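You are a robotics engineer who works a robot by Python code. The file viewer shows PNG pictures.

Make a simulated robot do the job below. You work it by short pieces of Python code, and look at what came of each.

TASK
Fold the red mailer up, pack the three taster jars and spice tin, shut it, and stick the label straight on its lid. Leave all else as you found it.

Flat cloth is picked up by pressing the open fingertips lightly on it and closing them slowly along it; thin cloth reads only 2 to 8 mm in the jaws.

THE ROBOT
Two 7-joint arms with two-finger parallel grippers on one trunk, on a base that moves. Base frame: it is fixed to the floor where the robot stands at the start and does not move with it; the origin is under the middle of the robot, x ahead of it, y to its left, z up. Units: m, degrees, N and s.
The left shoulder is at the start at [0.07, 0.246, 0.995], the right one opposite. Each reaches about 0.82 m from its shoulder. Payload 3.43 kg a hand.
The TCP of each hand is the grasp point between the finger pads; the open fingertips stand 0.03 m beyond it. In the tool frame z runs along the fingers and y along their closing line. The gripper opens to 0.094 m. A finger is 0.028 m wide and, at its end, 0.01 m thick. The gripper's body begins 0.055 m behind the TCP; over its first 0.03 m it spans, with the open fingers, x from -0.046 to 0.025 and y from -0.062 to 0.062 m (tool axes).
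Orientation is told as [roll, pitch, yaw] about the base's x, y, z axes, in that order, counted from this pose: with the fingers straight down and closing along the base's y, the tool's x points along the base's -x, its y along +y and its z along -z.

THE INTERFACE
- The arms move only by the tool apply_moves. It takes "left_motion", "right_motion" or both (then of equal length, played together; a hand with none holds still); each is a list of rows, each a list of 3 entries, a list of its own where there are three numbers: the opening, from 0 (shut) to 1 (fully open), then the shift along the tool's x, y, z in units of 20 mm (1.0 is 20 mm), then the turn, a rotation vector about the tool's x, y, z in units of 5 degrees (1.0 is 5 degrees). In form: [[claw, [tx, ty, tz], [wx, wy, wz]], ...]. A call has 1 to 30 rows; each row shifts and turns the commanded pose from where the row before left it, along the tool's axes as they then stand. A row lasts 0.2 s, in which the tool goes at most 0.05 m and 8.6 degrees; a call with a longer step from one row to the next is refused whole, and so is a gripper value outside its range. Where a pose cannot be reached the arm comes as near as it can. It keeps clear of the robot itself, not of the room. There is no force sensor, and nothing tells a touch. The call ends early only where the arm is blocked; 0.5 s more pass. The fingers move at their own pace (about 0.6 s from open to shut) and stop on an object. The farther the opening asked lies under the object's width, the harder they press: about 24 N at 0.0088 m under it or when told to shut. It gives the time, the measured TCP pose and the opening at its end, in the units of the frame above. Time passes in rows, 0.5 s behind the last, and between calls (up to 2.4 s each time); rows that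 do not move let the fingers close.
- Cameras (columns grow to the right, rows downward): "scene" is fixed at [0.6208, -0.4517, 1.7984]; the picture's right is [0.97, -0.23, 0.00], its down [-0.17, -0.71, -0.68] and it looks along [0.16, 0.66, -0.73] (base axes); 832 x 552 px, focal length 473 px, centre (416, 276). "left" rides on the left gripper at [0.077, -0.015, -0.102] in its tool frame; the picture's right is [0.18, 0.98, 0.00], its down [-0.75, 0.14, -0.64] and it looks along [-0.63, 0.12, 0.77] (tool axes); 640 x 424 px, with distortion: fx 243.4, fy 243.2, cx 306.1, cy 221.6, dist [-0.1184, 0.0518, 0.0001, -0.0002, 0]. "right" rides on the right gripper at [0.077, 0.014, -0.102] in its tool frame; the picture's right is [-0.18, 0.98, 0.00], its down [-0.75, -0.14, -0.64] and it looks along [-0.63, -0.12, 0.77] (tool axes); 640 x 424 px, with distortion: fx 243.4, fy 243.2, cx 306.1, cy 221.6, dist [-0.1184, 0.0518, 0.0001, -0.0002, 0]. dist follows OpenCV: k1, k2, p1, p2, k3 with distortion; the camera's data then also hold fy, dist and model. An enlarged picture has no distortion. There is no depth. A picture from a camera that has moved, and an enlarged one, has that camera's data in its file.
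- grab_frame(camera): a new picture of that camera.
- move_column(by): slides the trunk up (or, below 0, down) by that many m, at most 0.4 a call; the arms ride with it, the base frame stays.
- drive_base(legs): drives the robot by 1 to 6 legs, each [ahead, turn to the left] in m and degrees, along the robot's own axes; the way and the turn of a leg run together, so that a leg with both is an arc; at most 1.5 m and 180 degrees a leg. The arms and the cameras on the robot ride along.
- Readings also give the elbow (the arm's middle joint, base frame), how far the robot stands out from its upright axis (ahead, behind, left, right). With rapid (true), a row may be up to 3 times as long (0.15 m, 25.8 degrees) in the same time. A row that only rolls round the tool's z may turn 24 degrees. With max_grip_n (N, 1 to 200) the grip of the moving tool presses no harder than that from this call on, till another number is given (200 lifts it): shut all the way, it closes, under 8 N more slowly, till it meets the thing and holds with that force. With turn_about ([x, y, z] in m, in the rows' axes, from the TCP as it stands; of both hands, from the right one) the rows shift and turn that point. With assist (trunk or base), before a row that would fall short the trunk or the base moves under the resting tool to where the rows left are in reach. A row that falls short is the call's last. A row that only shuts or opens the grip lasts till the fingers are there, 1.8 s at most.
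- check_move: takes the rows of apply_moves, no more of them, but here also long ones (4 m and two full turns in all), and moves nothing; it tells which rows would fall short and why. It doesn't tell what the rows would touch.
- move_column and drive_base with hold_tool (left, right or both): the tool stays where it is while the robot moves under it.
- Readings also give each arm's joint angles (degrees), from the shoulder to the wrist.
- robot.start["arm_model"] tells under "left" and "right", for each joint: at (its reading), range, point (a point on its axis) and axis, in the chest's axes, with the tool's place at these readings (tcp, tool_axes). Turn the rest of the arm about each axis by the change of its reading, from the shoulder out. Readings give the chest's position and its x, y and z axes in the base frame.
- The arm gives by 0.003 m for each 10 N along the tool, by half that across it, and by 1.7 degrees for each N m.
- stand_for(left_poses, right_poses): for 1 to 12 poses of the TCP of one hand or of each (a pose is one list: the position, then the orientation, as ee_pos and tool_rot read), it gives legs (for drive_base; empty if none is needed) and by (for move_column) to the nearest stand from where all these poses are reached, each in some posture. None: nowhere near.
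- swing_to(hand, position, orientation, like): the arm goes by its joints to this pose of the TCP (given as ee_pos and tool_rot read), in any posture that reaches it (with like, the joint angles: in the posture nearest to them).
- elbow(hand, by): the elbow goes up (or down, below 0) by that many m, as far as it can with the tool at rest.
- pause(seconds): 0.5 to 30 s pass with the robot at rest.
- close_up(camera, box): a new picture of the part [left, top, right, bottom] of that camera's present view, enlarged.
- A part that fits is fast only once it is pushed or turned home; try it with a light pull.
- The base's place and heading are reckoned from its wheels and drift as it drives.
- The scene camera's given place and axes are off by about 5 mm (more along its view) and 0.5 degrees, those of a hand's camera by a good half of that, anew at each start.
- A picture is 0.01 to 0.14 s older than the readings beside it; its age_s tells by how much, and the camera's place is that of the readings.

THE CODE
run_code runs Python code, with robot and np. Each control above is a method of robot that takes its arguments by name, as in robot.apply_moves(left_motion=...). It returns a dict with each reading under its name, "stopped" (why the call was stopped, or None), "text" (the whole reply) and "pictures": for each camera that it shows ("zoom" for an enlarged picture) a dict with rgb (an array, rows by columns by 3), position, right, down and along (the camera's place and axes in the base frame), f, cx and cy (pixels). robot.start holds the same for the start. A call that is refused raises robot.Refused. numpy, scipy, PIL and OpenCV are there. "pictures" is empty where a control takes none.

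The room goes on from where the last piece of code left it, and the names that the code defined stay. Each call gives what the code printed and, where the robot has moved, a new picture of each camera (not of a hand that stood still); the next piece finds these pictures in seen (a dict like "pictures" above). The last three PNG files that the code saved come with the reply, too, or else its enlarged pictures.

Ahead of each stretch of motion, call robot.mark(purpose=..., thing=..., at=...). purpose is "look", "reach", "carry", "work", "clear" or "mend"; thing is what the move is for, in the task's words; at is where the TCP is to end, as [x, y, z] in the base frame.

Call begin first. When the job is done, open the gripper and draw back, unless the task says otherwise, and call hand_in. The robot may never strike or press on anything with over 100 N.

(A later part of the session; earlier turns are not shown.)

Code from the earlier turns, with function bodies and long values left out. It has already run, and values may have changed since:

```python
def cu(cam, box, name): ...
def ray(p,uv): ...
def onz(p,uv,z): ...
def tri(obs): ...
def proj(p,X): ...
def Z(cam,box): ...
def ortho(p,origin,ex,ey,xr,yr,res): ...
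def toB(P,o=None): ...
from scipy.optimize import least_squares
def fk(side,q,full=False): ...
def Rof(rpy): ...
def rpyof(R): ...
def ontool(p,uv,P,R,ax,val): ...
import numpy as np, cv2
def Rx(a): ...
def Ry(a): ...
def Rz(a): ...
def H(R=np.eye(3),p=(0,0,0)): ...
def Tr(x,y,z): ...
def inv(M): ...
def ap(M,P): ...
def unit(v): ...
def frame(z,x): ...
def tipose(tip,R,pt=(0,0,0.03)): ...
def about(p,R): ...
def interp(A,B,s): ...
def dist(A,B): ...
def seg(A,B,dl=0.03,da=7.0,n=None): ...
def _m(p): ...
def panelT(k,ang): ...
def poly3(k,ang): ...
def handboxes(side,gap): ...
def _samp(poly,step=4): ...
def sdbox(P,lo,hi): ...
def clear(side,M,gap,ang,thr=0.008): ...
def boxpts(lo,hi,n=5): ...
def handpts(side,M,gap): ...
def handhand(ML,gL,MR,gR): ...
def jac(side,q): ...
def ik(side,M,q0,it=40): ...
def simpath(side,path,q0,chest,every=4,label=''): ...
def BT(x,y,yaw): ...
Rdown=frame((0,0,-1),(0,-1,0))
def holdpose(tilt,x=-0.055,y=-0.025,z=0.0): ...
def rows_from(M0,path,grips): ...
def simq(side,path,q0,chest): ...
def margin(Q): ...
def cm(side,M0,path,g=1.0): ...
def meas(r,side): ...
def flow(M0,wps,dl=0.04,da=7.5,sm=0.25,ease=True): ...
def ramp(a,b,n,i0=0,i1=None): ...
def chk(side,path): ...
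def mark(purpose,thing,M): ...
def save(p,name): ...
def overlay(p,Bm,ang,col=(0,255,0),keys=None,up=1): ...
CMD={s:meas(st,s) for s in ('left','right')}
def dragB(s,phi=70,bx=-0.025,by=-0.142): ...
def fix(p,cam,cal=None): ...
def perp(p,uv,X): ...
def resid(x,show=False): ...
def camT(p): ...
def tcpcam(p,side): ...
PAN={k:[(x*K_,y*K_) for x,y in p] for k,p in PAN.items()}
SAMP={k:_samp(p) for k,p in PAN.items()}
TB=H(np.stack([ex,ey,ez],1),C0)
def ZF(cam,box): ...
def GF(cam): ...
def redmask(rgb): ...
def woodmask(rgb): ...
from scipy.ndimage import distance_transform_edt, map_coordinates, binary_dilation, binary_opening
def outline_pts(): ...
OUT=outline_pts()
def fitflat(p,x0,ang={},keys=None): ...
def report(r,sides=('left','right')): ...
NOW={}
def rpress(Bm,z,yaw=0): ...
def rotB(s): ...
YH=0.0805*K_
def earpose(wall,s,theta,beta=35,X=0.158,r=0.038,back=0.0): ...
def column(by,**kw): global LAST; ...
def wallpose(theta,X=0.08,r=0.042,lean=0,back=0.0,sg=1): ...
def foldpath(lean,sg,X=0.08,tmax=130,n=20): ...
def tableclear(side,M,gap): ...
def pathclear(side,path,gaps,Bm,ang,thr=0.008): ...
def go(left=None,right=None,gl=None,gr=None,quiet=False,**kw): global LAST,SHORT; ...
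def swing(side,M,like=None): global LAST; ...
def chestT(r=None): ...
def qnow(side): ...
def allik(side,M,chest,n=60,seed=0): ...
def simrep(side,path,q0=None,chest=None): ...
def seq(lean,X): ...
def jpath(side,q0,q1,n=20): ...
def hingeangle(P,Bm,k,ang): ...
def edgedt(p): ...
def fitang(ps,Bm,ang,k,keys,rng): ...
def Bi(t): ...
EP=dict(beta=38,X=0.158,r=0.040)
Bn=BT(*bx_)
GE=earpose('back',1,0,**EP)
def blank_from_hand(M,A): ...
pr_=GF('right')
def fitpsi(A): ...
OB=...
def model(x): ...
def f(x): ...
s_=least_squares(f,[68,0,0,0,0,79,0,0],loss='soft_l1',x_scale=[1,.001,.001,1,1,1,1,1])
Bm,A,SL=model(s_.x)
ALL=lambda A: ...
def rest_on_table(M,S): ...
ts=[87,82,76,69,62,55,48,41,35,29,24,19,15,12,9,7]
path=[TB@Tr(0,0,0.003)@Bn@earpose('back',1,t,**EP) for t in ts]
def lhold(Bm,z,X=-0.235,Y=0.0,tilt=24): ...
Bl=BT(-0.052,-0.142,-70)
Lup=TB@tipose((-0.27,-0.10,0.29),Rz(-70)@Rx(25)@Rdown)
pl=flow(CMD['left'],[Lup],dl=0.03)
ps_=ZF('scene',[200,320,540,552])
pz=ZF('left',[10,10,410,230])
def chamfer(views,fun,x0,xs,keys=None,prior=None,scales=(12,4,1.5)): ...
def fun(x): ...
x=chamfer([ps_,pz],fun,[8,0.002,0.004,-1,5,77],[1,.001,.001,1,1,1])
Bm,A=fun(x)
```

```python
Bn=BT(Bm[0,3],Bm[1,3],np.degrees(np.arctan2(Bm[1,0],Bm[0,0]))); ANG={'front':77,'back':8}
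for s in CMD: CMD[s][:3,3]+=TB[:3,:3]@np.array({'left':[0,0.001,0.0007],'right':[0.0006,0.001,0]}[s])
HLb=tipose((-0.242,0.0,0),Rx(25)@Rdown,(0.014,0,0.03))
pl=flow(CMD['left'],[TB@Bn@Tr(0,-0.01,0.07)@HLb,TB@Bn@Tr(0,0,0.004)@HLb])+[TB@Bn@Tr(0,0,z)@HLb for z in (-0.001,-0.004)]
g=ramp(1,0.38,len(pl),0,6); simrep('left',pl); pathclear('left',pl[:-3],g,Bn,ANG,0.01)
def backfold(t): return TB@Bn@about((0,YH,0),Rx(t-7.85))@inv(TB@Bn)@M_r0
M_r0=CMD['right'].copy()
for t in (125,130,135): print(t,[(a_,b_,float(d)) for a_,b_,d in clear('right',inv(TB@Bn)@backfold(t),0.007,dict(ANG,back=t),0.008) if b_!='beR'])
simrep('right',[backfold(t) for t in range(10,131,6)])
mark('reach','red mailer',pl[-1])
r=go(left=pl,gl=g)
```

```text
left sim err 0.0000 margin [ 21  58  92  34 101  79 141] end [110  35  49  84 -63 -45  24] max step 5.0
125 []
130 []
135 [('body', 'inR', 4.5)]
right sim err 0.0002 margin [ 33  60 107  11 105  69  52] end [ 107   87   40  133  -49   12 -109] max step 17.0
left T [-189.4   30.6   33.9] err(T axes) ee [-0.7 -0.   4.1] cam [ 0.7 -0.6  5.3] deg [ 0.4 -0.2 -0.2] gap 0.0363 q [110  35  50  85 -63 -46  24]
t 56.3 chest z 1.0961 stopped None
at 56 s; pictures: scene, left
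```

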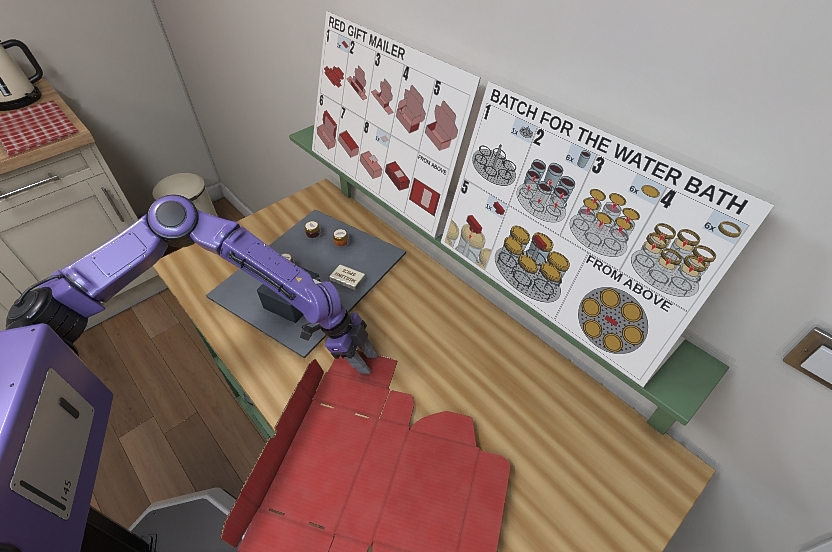

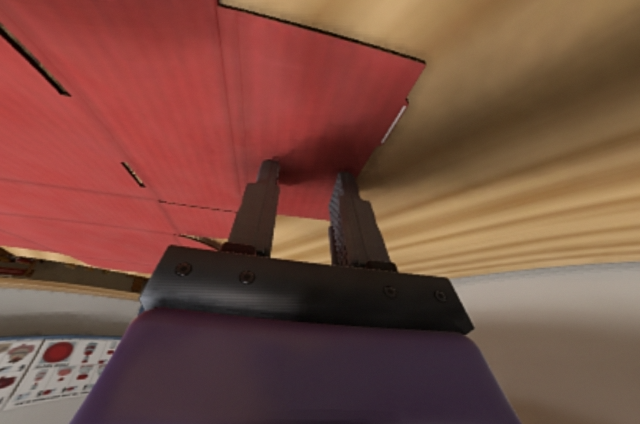

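```python
mark('work','red mailer back wall',backfold(130))
r=go(right=[backfold(t) for t in (11,17,24,31,38,45,52,59,66,70)],gr=0)
save(overlay(ZF('scene',[200,320,540,552]),TB@Bn,dict(ANG,back=70)),'a1.png')
```

```text
right T [ 112.6 -285.1   59.1] err(T axes) ee [ 0.1 -1.8  1. ] cam [-0.2 -2.6  0.3] deg [-0.2 -0.1 -0.3] gap 0.0065 q [128  65  22 106  21 -40 -81]
t 58.8 chest z 1.0947 stopped None
at 59 s; pictures: scene, right, a1.png
```

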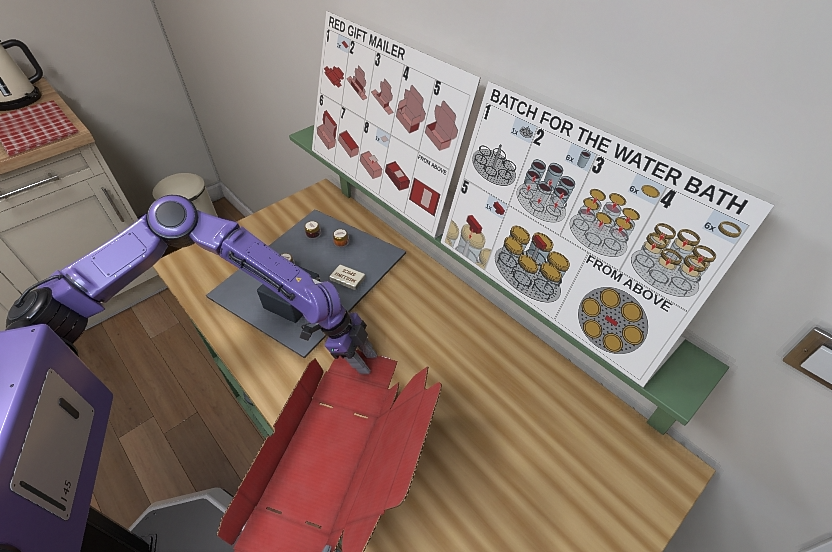

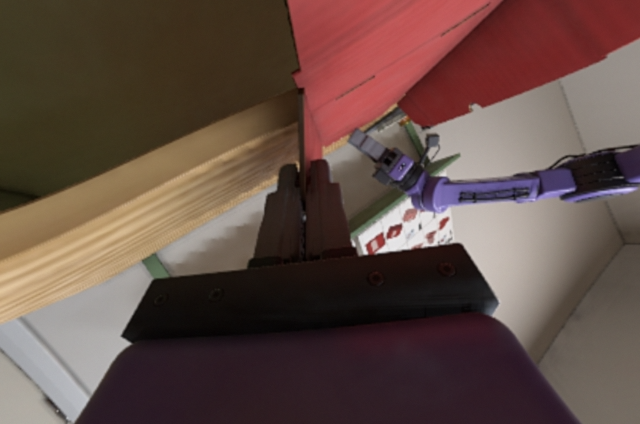

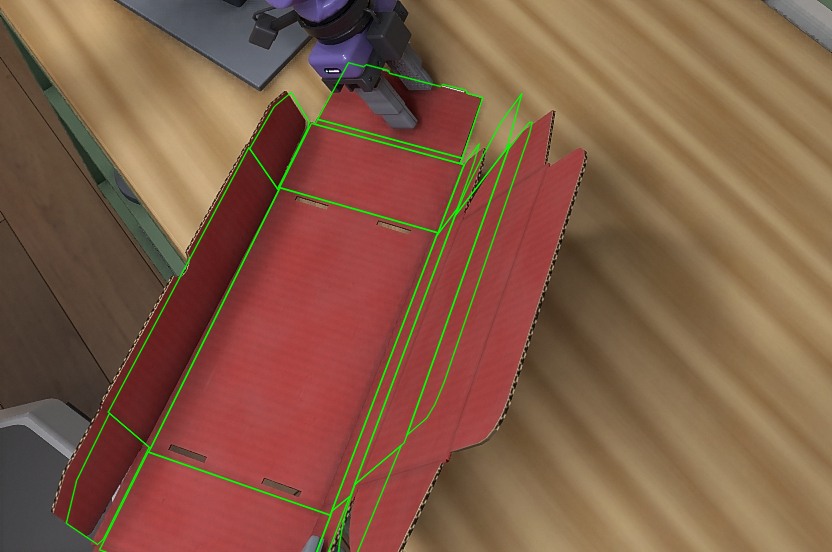

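```python
ps_=ZF('scene',[200,320,540,552]); pl_=GF('left'); pr_=GF('right')
def fun(x): return BT(*x[:3]),dict(back=x[3],lid=x[4],front=x[5],tuck=x[6])
x=chamfer([ps_],fun,[-0.069,-0.178,-60.5,66,-4,77,0],[.001,.001,.3,1,1,1,1],prior=lambda x:np.array([x[6]/2]))
Bm,A=fun(x); save(overlay(ps_,TB@Bm,A),'a1.png'); save(overlay(pl_,TB@Bm,A,up=2),'a2.png'); save(overlay(pr_,TB@Bm,A,up=2),'a3.png')
```

```text
fit [ -0.0691  -0.1784 -60.2445  64.4455  -4.3111  75.7231  -0.1115] inl 222 / 395
at 59 s; pictures: a1.png, a2.png, a3.png
```

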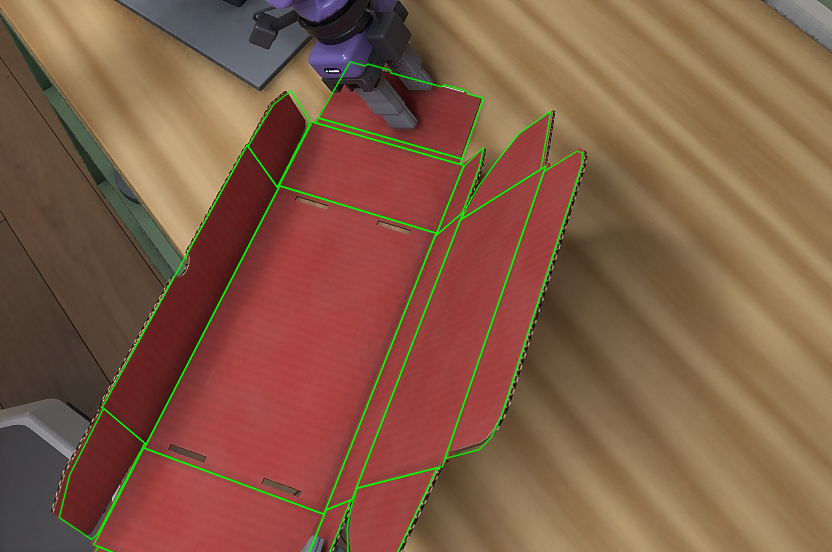

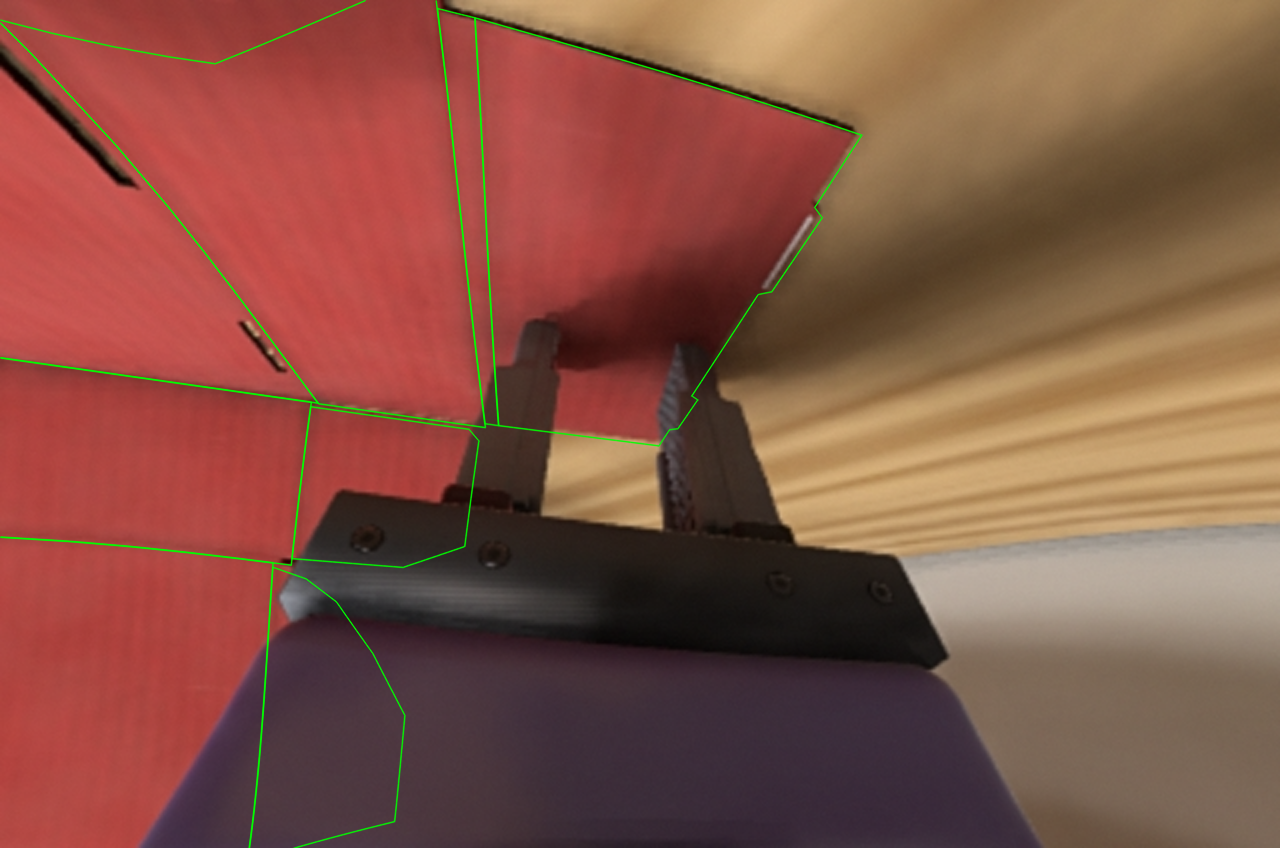

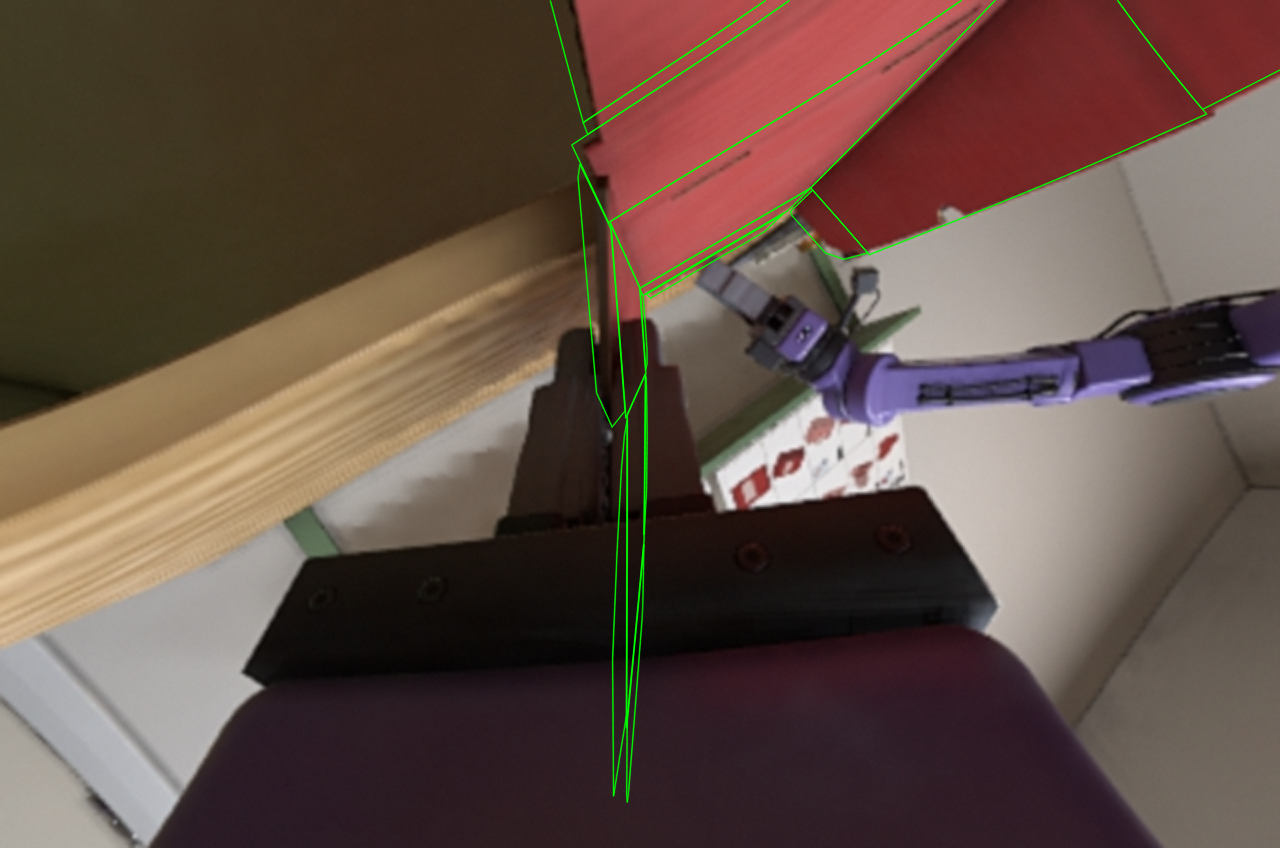

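```python
Bn=BT(*x[:3]); ANG={'front':76}
TH=0.0023
def tipcorners(gap): 
    g=gap/2; return np.array([(x_,y_,0.03) for x_ in (-0.014,0.014) for y_ in (-g-0.01,g+0.01)])
def touch(R,P,n,gap=0.004):
    "pose with the fingertips' middle over P and their foremost corner on the plane through P with normal n"
    M=tipose(P,R); d=((ap(M,tipcorners(gap))-P)@n).min(); M[:3,3]-=d*np.array(n); return M
def backpush(t,rho,X=0.04,rr=0.055,off=0.0,a=0.55):
    tr=np.radians(t); er=np.array([0,np.cos(tr),np.sin(tr)]); no=np.array([0,np.sin(tr),-np.cos(tr)])
    c_=np.interp(t,[55,110,170],[0.72,0.4,-0.1]); z=unit(np.array([-a,0,0])-0.68*no-c_*er)
    xr=np.cross(z,(1,0,0)); xr=unit(xr)*np.sign(xr@er)
    R=frame(z,xr)@Rz(rho); P=np.array([X,YH,0])+rr*er+(TH+off)*no
    return touch(R,P,no)
Qa,w=simq('right',[backfold(t) for t in list(range(75,133,6))+list(range(126,64,-6))],qnow('right'),chestT()); print(np.round(Qa[-1]),w)
rel=backfold(66)@Tr(0,0,-0.06)
for rho in (0,45,90,135,180,-135,-90,-45):
    pa=flow(backfold(66),[rel,TB@Bn@backpush(58,rho,X=0.09,off=0.03),TB@Bn@backpush(58,rho,off=0.01)])
    pb=[TB@Bn@backpush(t,rho) for t in range(60,168,7)]
    Q,w=simq('right',pa+pb,Qa[-1],chestT())
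    bad=[(t,a_,b_,float(d)) for t in (58,90,130,165) for a_,b_,d in clear('right',backpush(t,rho),0.004,dict(ANG,back=t,beR=20,lid=min(0,156-t)*1.6),0.004) if not a_.startswith('tip')]
    print(rho,len(pa),'err %.3f'%w,np.round(margin(Q)).astype(int),np.round(Q[-1]).astype(int),'step',int(np.abs(np.diff(Q,axis=0)).max()),min(tableclear('right',M,0.004) for M in pb[:3]),bad[:4])
```

```text
[129.  62.  20. 105.  26. -43. -78.] 0.00015174088446839266
0 21 err 0.153 [ 27  21 104   0  83  13  62] [  80   -2   25    2   57 -116   69] step 23 (np.float64(0.0017), 'upper') []
45 26 err 0.036 [ 26  32 106   5  80  10  16] [133  16  15 104  52 -38  55] step 23 (np.float64(-0.009), 'upper') []
90 23 err 0.172 [29 19  0  0 96  9  0] [  83   -4  147    2  -58 -134 -172] step 59 (np.float64(-0.0008), 'body') []
135 17 err 0.036 [31 32 82  2 96 13  0] [ 120   39   38  104  -10  -32 -172] step 25 (np.float64(-0.0202), 'cam') []
180 12 err 0.153 [33 21 86  0 94 11 61] [  80   -2   36    2   46 -116 -111] step 32 (np.float64(-0.0216), 'cam') []
-135 10 err 0.153 [34 21 92  0 93 15 96] [  80   -2   34    2   48 -116  -65] step 24 (np.float64(-0.0081), 'cam') []
-90 11 err 0.153 [32 21 96  0 90 14 96] [  80   -2   31    2   51 -116  -21] step 22 (np.float64(0.002), 'body') []
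-45 16 err 0.037 [ 29  32 101   6  87  14  96] [131  21  19 104  39 -34 -28] step 24 (np.float64(-0.0109), 'body') [(58, 'cam', 'duR', 1.3)]
at 59 s; pictures: none, as the robot has not moved
```

```python
def backpush(t,rho,X=0.08,rr=0.055,off=0.0):
    tr=np.radians(t); er=np.array([0,np.cos(tr),np.sin(tr)]); no=np.array([0,np.sin(tr),-np.cos(tr)])
    a=np.interp(t,[60,100,170],[1.15,0.95,0.6])
    c_=np.interp(t,[55,110,170],[0.85,0.45,-0.05]); z=unit(np.array([-a,0,0])-0.68*no-c_*er)
    xr=np.cross(z,(1,0,0)); xr=unit(xr)*np.sign(xr@er)
    R=frame(z,xr)@Rz(rho); P=np.array([X,YH,0])+rr*er+(TH+off)*no
    return touch(R,P,no)
for rho in (0,180,-135,-110,-90,-70,-45):
    pa=flow(backfold(66),[rel,TB@Bn@backpush(62,rho,X=0.15,off=0.03),TB@Bn@backpush(62,rho,off=0.01)])
    pb=[TB@Bn@backpush(t,rho) for t in range(62,170,7)]
    Q,w=simq('right',pa+pb,Qa[-1],chestT())
    bad=[(t,a_,b_,float(d)) for t in (62,90,130,165) for a_,b_,d in clear('right',backpush(t,rho),0.004,dict(ANG,back=t,beR=15,lid=min(0,156-t)*1.6),0.004) if not a_.startswith('tip')]
    print(rho,len(pa),'err %.3f'%w,np.round(margin(Q)).astype(int),np.round(Q[-1]).astype(int),'step',int(np.abs(np.diff(Q,axis=0)).max()),min(tableclear('right',M,0.004) for M in pb[:3]),bad[:5])
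```

```text
0 21 err 0.000 [ 27  47 121  31  94  54  96] [136  24  12 113  54 -30  -7] step 9 (np.float64(0.0126), 'upper') [(62, 'cam', 'duR', -7.3)]
180 12 err 0.000 [ 31  57  98  31 117  59  26] [ 129   42   27  113   -1  -23 -146] step 8 (np.float64(-0.016399999999999998), 'cam') []
-135 8 err 0.000 [ 34  56 105  31 112  61  61] [ 132   39   23  113   12  -23 -111] step 13 (np.float64(0.0159), 'body') [(62, 'body', 'duR', -3.9), (90, 'body', 'duR', 3.7)]
-110 8 err 0.000 [ 34  55 108  31 109  60  79] [132  36  21 113  19 -23 -93] step 13 (np.float64(0.0046), 'body') [(62, 'body', 'duR', 0.2)]
-90 10 err 0.000 [ 31  53 111  31 106  58  94] [133  34  19 113  26 -24 -78] step 10 (np.float64(0.0070999999999999995), 'body') [(62, 'body', 'duR', 0.0)]
-70 12 err 0.000 [ 29  52 113  31 103  57  96] [134  32  18 113  32 -25 -62] step 10 (np.float64(0.0036), 'body') []
-45 15 err 0.000 [ 28  51 116  31 100  56  96] [135  29  16 113  40 -26 -43] step 9 (np.float64(-0.0072), 'body') []
at 59 s; pictures: none, as the robot has not moved
```

```python
ts=[75,82,89,96,103,110,117,124,130,134,136,136,132,125,117,109,101,93,86,79,74,71]
path=[backfold(t) for t in ts]
r=go(right=path[:12],gr=0)
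s136=ZF('scene',[200,320,540,552]); x1=chamfer([s136],fun,[-0.069,-0.178,-60.2,130,3,76,0],[.001,.001,.3,1,1,1,1],prior=lambda x:np.array([x[6]/2,(x[5]-76)/2]))
save(overlay(s136,TB@fun(x1)[0],fun(x1)[1]),'a1.png')
if not SHORT:
    mark('clear','red mailer back wall',path[-1]@Tr(0,0,-0.055))
    r=go(right=path[12:]+[path[-1]@Tr(0,0,-d) for d in (0.002,0.02,0.045,0.058)],gr=[0]*9+[0.15,0.35,0.42,0.42,0.42])
ps_=ZF('scene',[200,320,540,552])
x=chamfer([ps_],fun,[-0.069,-0.178,-60.2,62,-3,76,0],[.001,.001,.3,1,1,1,1],prior=lambda x:np.array([x[6]/2]))
Bm,A=fun(x); save(overlay(ps_,TB@Bm,A),'a2.png')
```

```text
right T [  48.3 -321.2   48.1] err(T axes) ee [ 0.8 -3.2  0.8] cam [ 1.4 -0.4  1.1] deg [ 0.5  0.2 -0.3] gap 0.0065 q [ 122   85   21  137  -52   23 -118]
t 61.6 chest z 1.0948 stopped None
fit [ -0.0757  -0.1801 -61.2764 127.3065   0.9842  77.1094  -1.3525] inl 150 / 396
right T [ 139.2 -324.4   89.9] err(T axes) ee [-2.4 -1.1 -0.1] cam [-1.8  1.1 -0.7] deg [ 0.2 -0.   0.1] gap 0.0392 q [152  68   0 110  20 -47 -77]
t 65.7 chest z 1.095 stopped None
fit [ -0.0706  -0.1785 -60.2322  53.4202  -2.2996  76.9122   0.4999] inl 233 / 395
at 66 s; pictures: scene, right, a1.png, a2.png
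```

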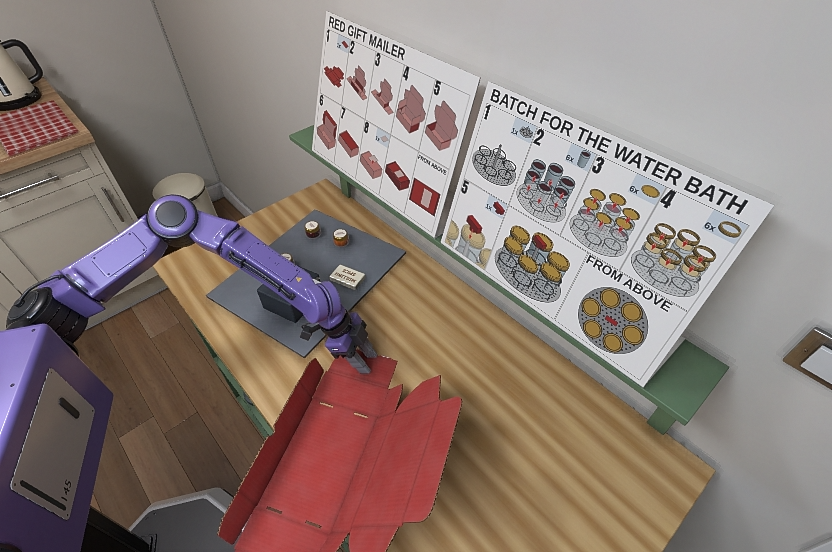

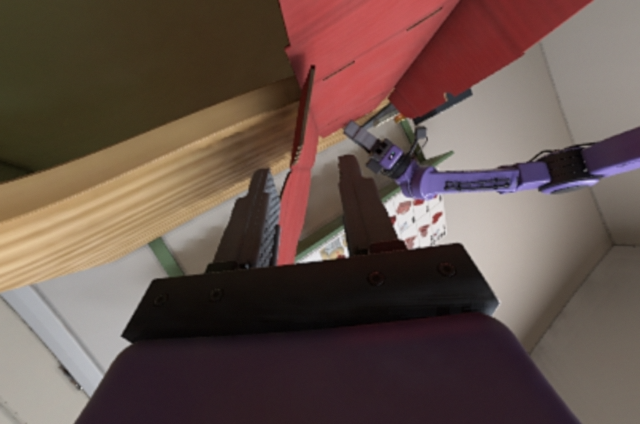

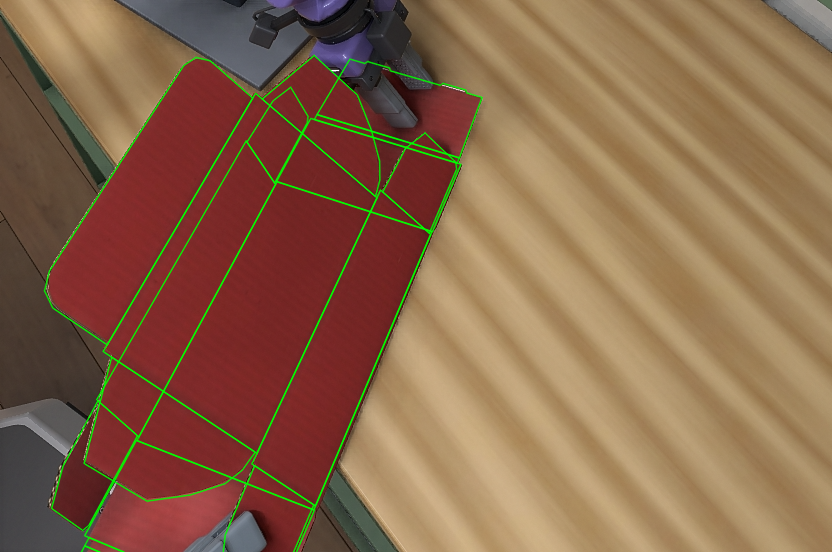

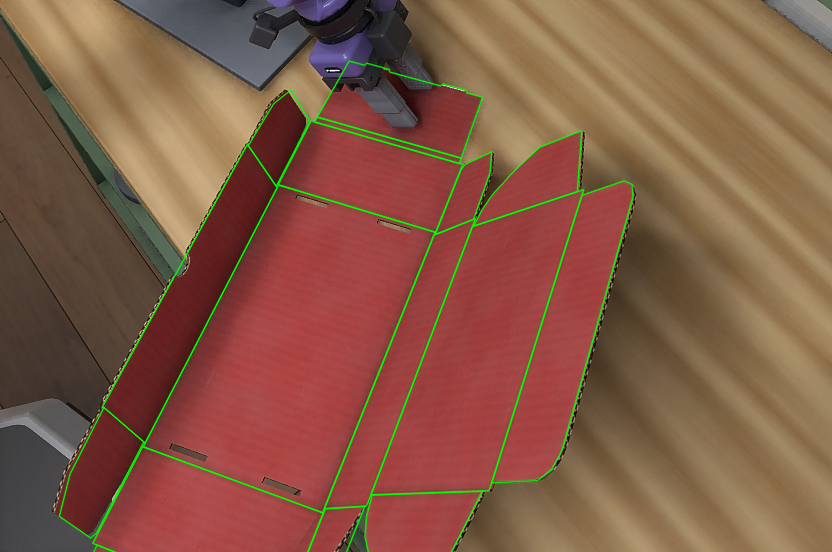

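```python
Bn=BT(*x[:3]); ANG={'front':77,'back':53.4,'lid':-2.3,'beR':12}
RHO=-140
def bp(t,**k): return TB@Bn@backpush(t,RHO,rr=np.interp(t,[53,80],[0.060,0.056]),**k)
pa=flow(CMD['right'],[CMD['right']@Tr(0,-0.03,-0.012),bp(53,X=0.18,off=0.028),bp(53,X=0.10,off=0.016),bp(53,off=0.005)],dl=0.03)
ga=ramp(0.42,0.0,len(pa),1,4)
ts=[57,64,72,80,88,96,104,112,120,128,136,143,149,152]
pb=[bp(t) for t in ts]
simrep('right',pa+pb); pathclear('right',pa,[max(g,0.04) for g in ga],Bn,ANG,0.004); print(len(pa),max(dist(a,b)[1] for a,b in zip(pb,pb[1:])))
print([ (t,tableclear('right',bp(t),0.004)) for t in (53,60)], ap(inv(TB@Bn)@CMD['right'],(0,-0.03,0))-ap(inv(TB@Bn)@CMD['right'],(0,0,0)))
```

```text
right sim err 0.0001 margin [ 21  52 103  33 102  45  52] end [ 131   40   22  111   20  -29 -120] max step 16.0
  row 7 [] table -0.0068 body
  row 8 [('body', 'duR', 0.5)] table -0.0025 body
  row 9 [('body', 'duR', -3.8)] table 0.0014 body
10 5.80805523842246
[(53, (np.float64(0.0044), 'body')), (60, (np.float64(0.0185), 'body'))] [ 0.0006  0.0282 -0.0102]
at 66 s; pictures: none, as the robot has not moved
```

```python
def bp(t,dy=0.0,**k): return TB@Bn@Tr(0,dy,0)@backpush(t,RHO,rr=np.interp(t,[53,100],[0.074,0.060]),**k)
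pa=flow(CMD['right'],[CMD['right']@Tr(0,-0.03,-0.012),bp(53,X=0.18,dy=0.035),bp(53,X=0.10,dy=0.02),bp(53,dy=0.006)],dl=0.03)
ga=ramp(0.42,0.0,len(pa),1,4); pb=[bp(t) for t in ts]
simrep('right',pa+pb); pathclear('right',pa,[max(g,0.04) for g in ga],Bn,ANG,0.006)
tc=min(tableclear('right',M,0.004)[0] for M in pa+pb[:3]); print(tc)
if tc>0.005:
    mark('reach','red mailer back wall',pa[-1]); r=go(right=pa,gr=ga)
    mark('work','red mailer back wall',pb[-1])
    if not SHORT: r=go(right=pb,gr=0)
    ps_=ZF('scene',[160,300,500,552])
    x1=chamfer([ps_],fun,[-0.072,-0.179,-60.5,152,2,76,0],[.001,.001,.3,1,1,1,1],prior=lambda x:np.array([x[6]/2,(x[5]-76)/2]))
    save(overlay(ps_,TB@fun(x1)[0],fun(x1)[1]),'a1.png'); save(overlay(GF('left'),TB@fun(x1)[0],fun(x1)[1],up=2),'a2.png')
```

```text
right sim err 0.0002 margin [ 21  51 101  32  98  38  52] end [ 132   40   22  112   21  -29 -120] max step 18.0
  row 8 [('body', 'duR', 0.5)] table 0.0156 body
  row 9 [('body', 'duR', -4.4), ('upper', 'duR', 4.4)] table 0.0156 body
0.0156
right T [ 120.4 -185.8   53.5] err(T axes) ee [-1.3 -0.1  0.3] cam [-1.7 -0.1 -1.2] deg [-0.   0.1 -0.3] gap 0.0001 q [  87   29   45   40   62 -113  -54]
t 68.2 chest z 1.095 stopped None
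right T [  15.5 -245.4   63.5] err(T axes) ee [ 0.7 -0.3  3.2] cam [0.3 1.6 2.1] deg [ 0.5  0.  -0.2] gap 0.0001 q [ 133   40   22  112   22  -29 -121]
t 71.5 chest z 1.093 stopped None
fit [ -0.0788  -0.1838 -62.4083 134.8366   1.426   64.024   -5.9104] inl 142 / 396
at 72 s; pictures: scene, right, a1.png, a2.png
```

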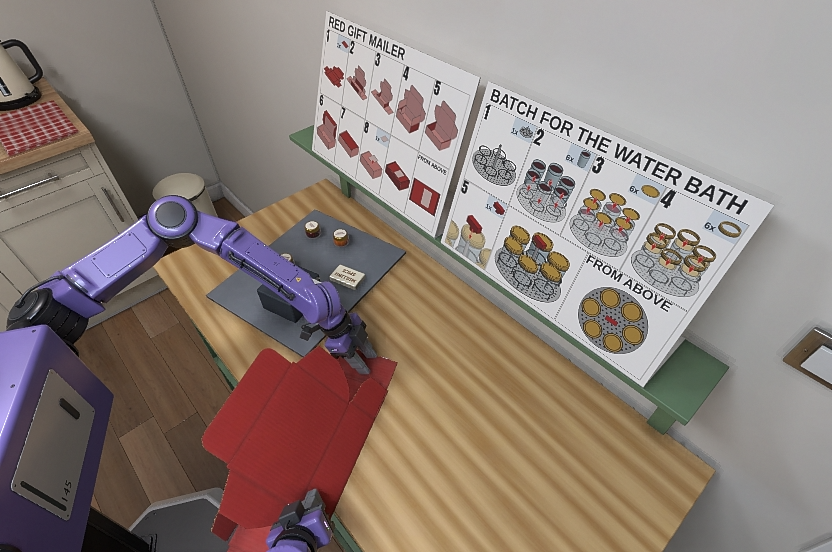

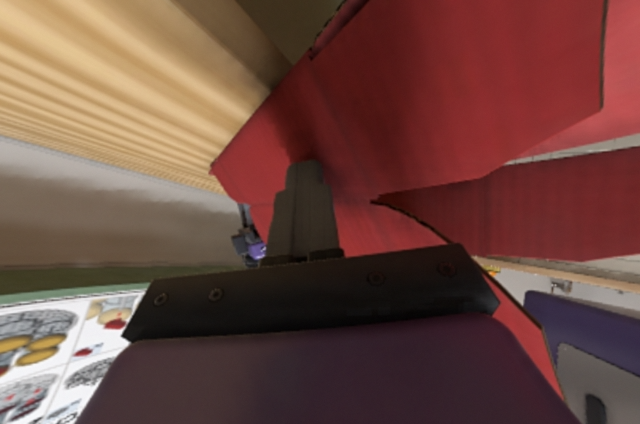

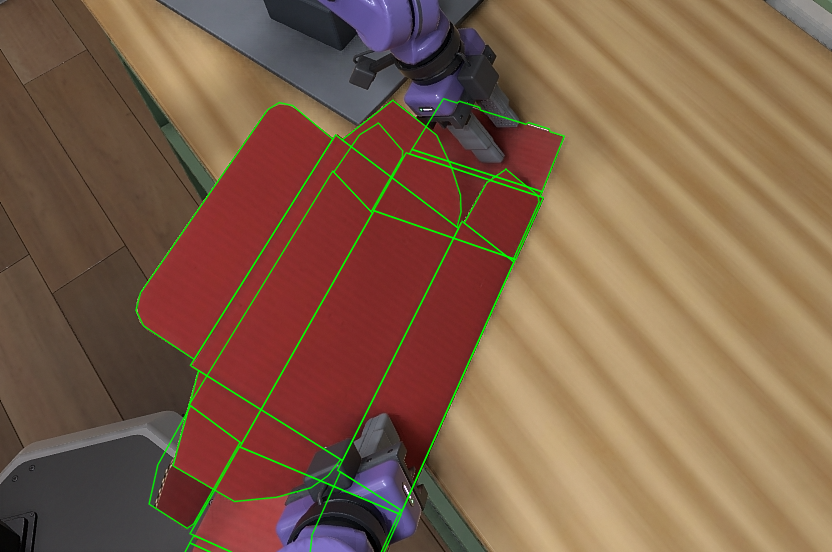

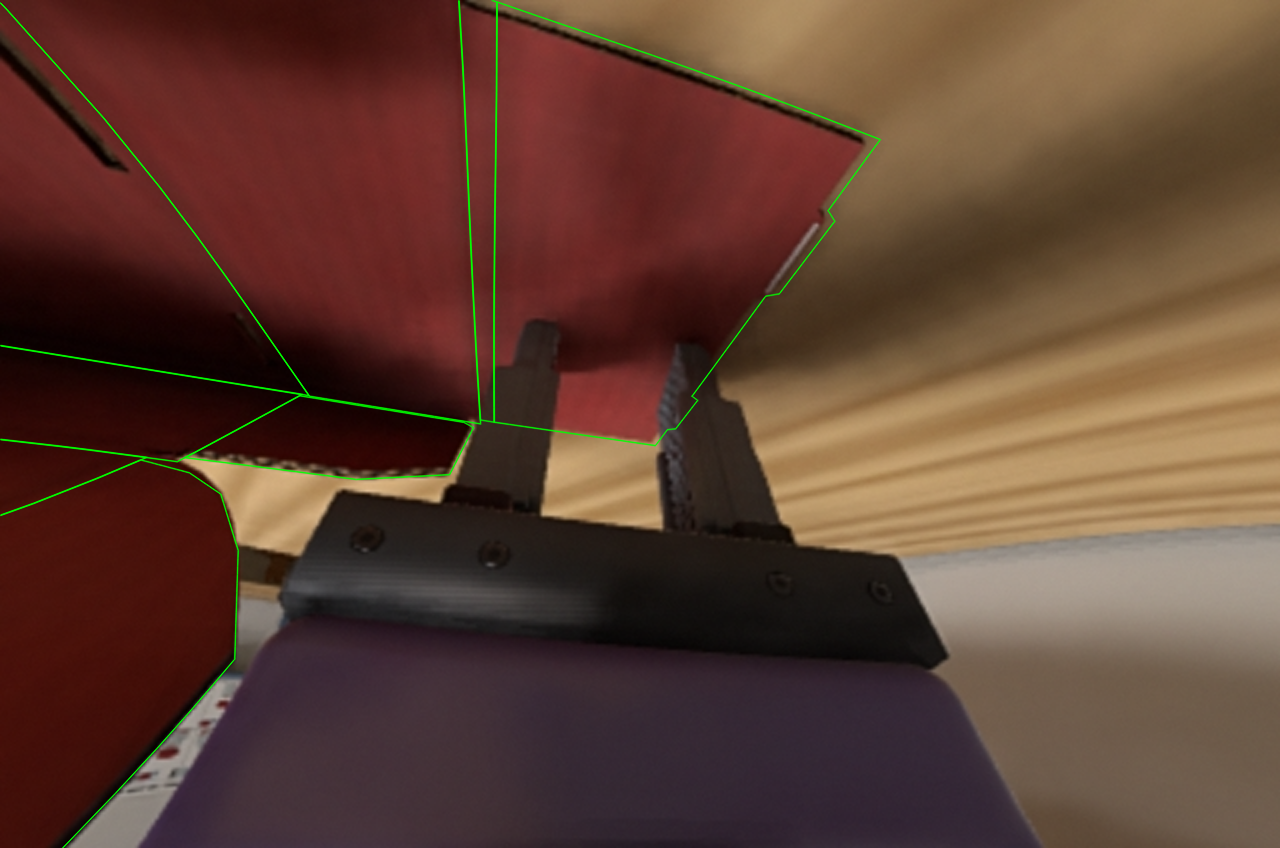

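```python
Bn=BT(*x1[:3]); Mb=inv(TB@Bn)@NOW['right']
tc=ap(Mb,tipcorners(0.0)); print([(np.round(c_*1000,1),round(np.hypot(c_[1]-YH,c_[2])*1000,1),round(np.degrees(np.arctan2(c_[2],c_[1]-YH)),1)) for c_ in tc])
i=int(np.argmax([np.arctan2(c_[2],c_[1]-YH) for c_ in tc])); cpt=tipcorners(0.0)[i]
M_r0=CMD['right'].copy(); Mb0=inv(TB@Bn)@M_r0; c0=ap(Mb0,cpt)
def press(d,dr=0.0):
    P=ap(about((0,YH,0),Rx(d)),c0); v=P-np.array([P[0],YH,0]); P=P+unit(v)*dr
    return TB@Bn@tipose(P,Rx(0.6*d)@Mb0[:3,:3],cpt)
path=[press(d,0.004*d/25) for d in (3,8,14,20,24,26)]
simrep('right',path)
r=go(right=path,gr=0)
ps_=ZF('scene',[140,300,480,552])
x1=chamfer([ps_],fun,[*x1[:3],158,0,70,0],[.001,.001,.3,1,1,1,1],prior=lambda x:np.array([x[6]/1,(x[5]-76)/2]))
save(overlay(ps_,TB@fun(x1)[0],fun(x1)[1]),'a1.png'); save(overlay(GF('left'),TB@fun(x1)[0],fun(x1)[1],up=2),'a2.png')
```

```text
[(array([65.5, 46.6, 56.4]), np.float64(65.3), np.float64(120.4)), (array([76.8, 31.3, 50.3]), np.float64(69.7), np.float64(133.9)), (array([77.4, 63.1, 37.1]), np.float64(40.6), np.float64(114.0)), (array([88.8, 47.8, 31.1]), np.float64(44.5), np.float64(135.7))]
right sim err 0.0002 margin [ 36  62 125  22 143 138  38] end [ 134   39   22  122   13   -5 -134] max step 6.0
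right T [  -0.7 -258.3   55.5] err(T axes) ee [ 4.3 -2.2  9.5] cam [ 3.7 -1.5 10.2] deg [ 1.7 -0.1 -0.2] gap 0.0001 q [ 136   41   22  123   12   -5 -133]
t 74.0 chest z 1.0931 stopped None
fit [ -0.0875  -0.1884 -61.7652 139.6605   8.3432  52.9121  13.3449] inl 111 / 396
at 76 s; pictures: scene, right, a1.png, a2.png
```

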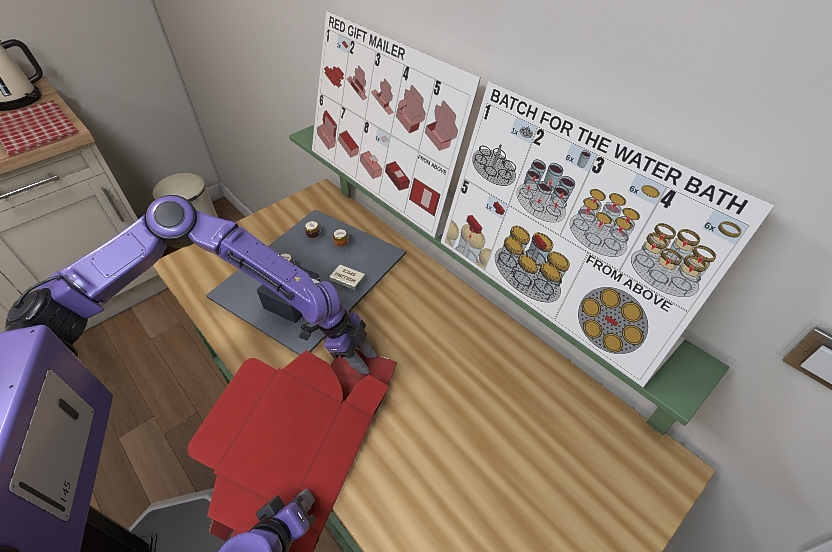

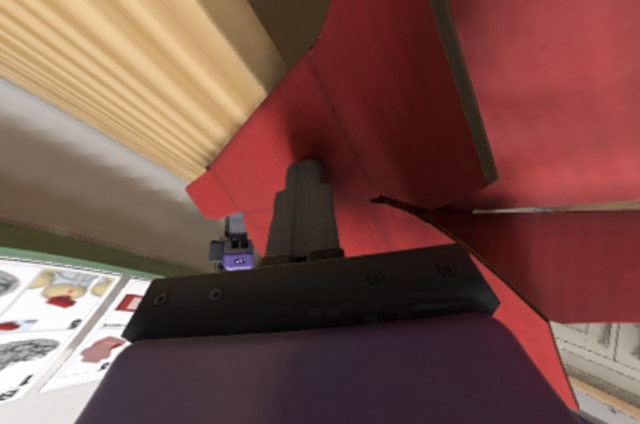

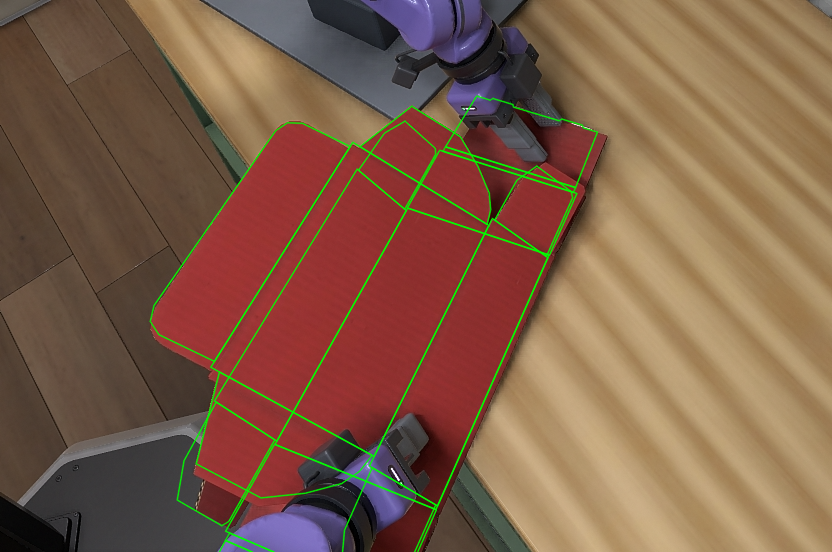

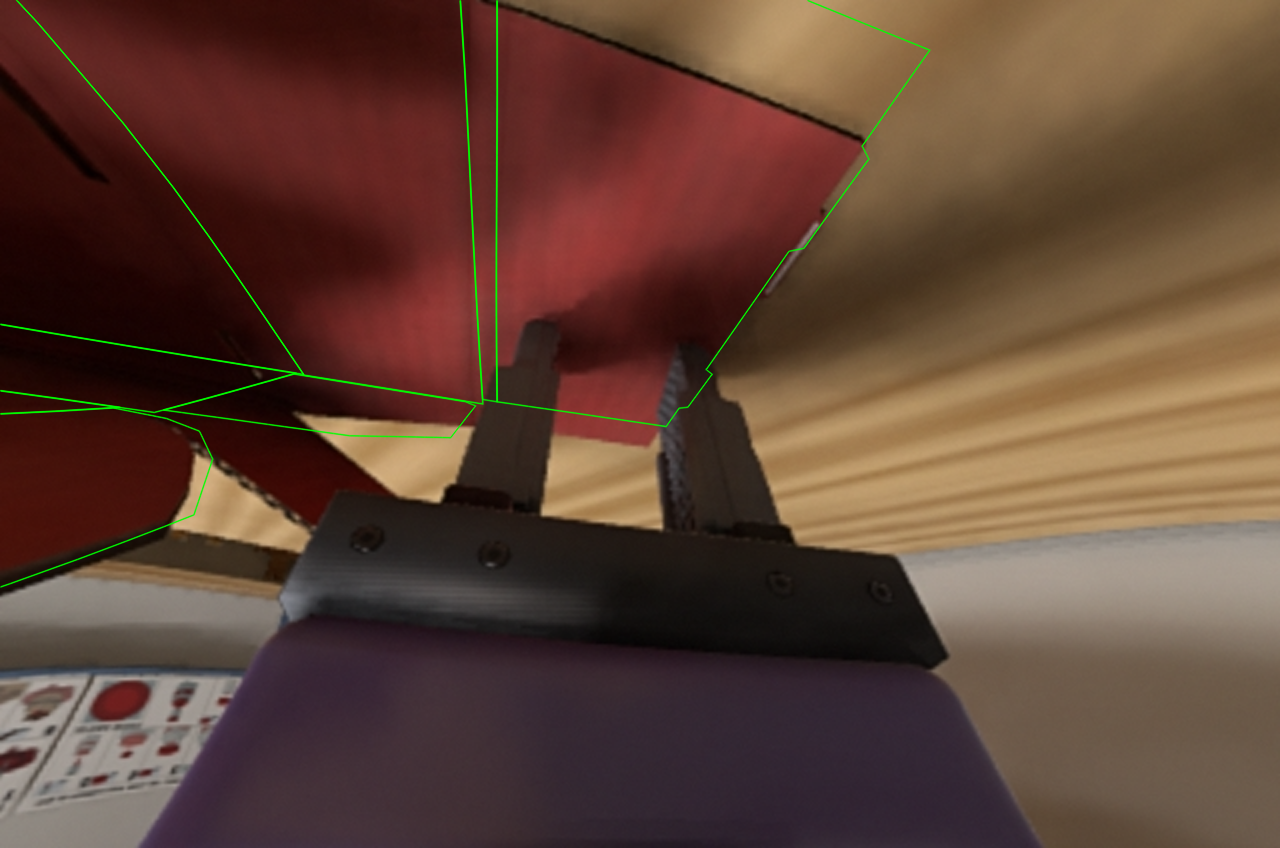

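```python
print(r['text'][:600])
a1=ZF('scene',[300,330,420,450]); a2=ZF('left',[0,130,260,300]); a3=ZF('right',[170,0,560,260])
save(a1,'a1.png'); save((np.clip((a2['rgb']/255.)**0.6,0,1)*255).astype(np.uint8),'a2.png'); save(a3,'a3.png')
def fun2(x): return BT(*x[:3])@H(Ry(x[7])@Rx(x[8]),(0,0,x[9])),dict(back=x[3],lid=x[4],beL=x[5],tuck=x[6],front=76)
x2=chamfer([ps_],fun2,[-0.079,-0.184,-62.4,148,2,-30,0,0,0,0],[.001,.001,.3,1,1,1,1,1,1,.001],keys=[k for k in OUT if k not in('front','feL','feR','inR','outR','beR')],prior=lambda x:np.array([x[6]*2,x[7]*2,x[8]*2,x[9]*2000]))
```

```text
time: 74.0
left_ee_pos: [0.6341, 0.1806, 0.8581]
left_tool_rot: [0.3, -25.5, -30.9]
left_finger_gap: 0.0361
left_joint angles: [110.3, 35.3, 49.6, 85.0, -62.8, -46.1, 23.8]
left_elbow: [0.3093, 0.3958, 1.1597]
right_ee_pos: [0.4735, -0.1237, 0.8771]
right_tool_rot: [-36.5, -30.2, 117.2]
right_finger_gap: 0.0001
right_joint angles: [135.6, 41.0, 21.7, 123.1, 11.5, -5.2, -133.3]
right_elbow: [0.2467, -0.4263, 1.2357]
right joints allow a turn about the tool's z of: [360.0, -120.0]
trunk travel left (down, up): [-0.675, 0.165]
robot x, y, heading: [-0.0003, 0.0012, 0.0]
stands out: [0.669, 0.272,
fit [ -0.0734  -0.1888 -62.8412 135.2748   2.3702 -14.4715   0.1565   1.9158   9.2906   0.0001] inl 115 / 225
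at 79 s; pictures: a1.png, a2.png, a3.png
```

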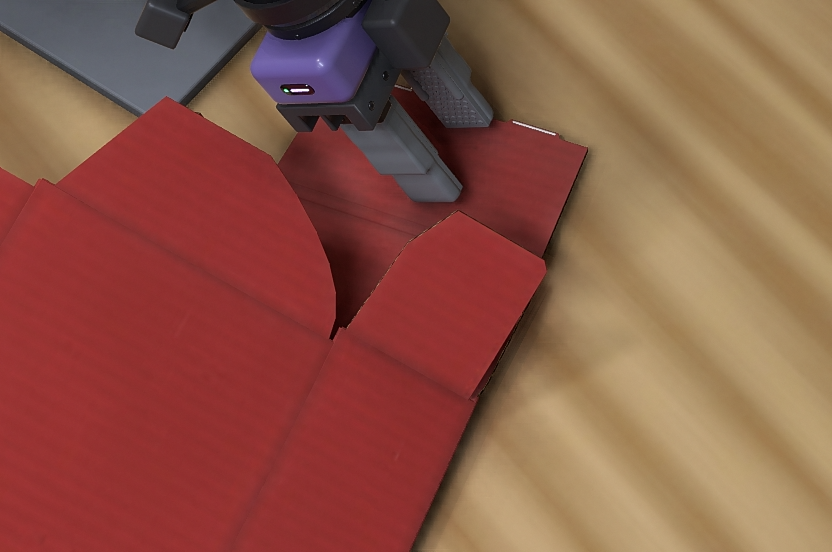

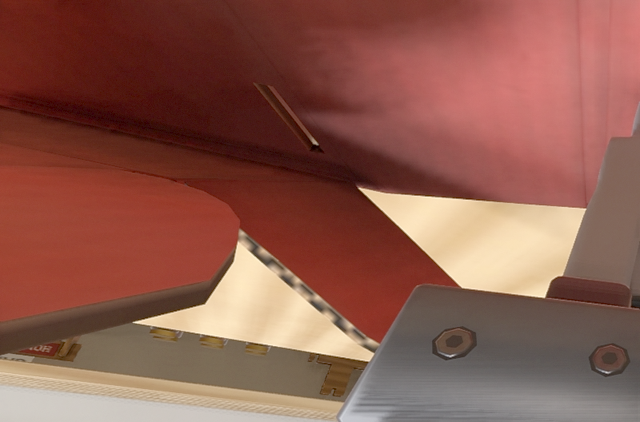

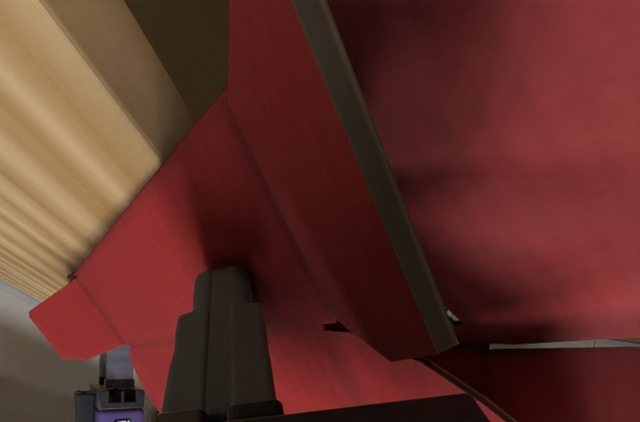

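```python
path=[press(d) for d in (18,10,2)]+[bp(t,X=0.08) for t in (128,119,110,101,92,84,77)]+[bp(72,X=0.085,dy=0.008),bp(70,X=0.09,dy=0.018)]
print([round(dist(a,b)[1],1) for a,b in zip([CMD['right']]+path,path)])
path=flow(CMD['right'],path,dl=0.012,da=6,sm=0.1); simrep('right',path)
mark('clear','red mailer back wall',path[-1])
r=go(right=path,gr=0)
ps_=ZF('scene',[200,320,540,552])
def fun(x): return BT(*x[:3]),dict(back=x[3],lid=x[4],front=x[5],beL=x[6])
x=chamfer([ps_],fun,[-0.078,-0.183,-62,72,-1,76,0],[.001,.001,.3,1,1,1,1],keys=[k for k in OUT if k!='beR'],prior=lambda x:np.array([x[6]/20]))
Bm,A=fun(x); save(overlay(ps_,TB@Bm,A),'a1.png'); save(overlay(GF('left'),TB@Bm,A,up=2),'a2.png')
```

```text
[np.float64(4.8), np.float64(4.8), np.float64(4.8), np.float64(10.5), np.float64(3.9), np.float64(4.4), np.float64(5.3), np.float64(5.7), np.float64(5.3), np.float64(4.8), np.float64(3.5), np.float64(1.4)]
right sim err 0.0000 margin [ 36  61 114  24 114  75  42] end [105  38  33  67  50 -89 -78] max step 9.0
right T [ 109.9 -212.1   68.3] err(T axes) ee [ 0.6 -0.4 -0.8] cam [-0.3 -0.2 -0.1] deg [ 0.  -0.1 -0. ] gap 0.0001 q [105  38  33  68  49 -88 -78]
t 81.8 chest z 1.0936 stopped None
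fit [ -0.0831  -0.1875 -63.8051  81.683    5.4565  77.5706  -1.8678] inl 209 / 372
at 82 s; pictures: scene, right, a1.png, a2.png
```

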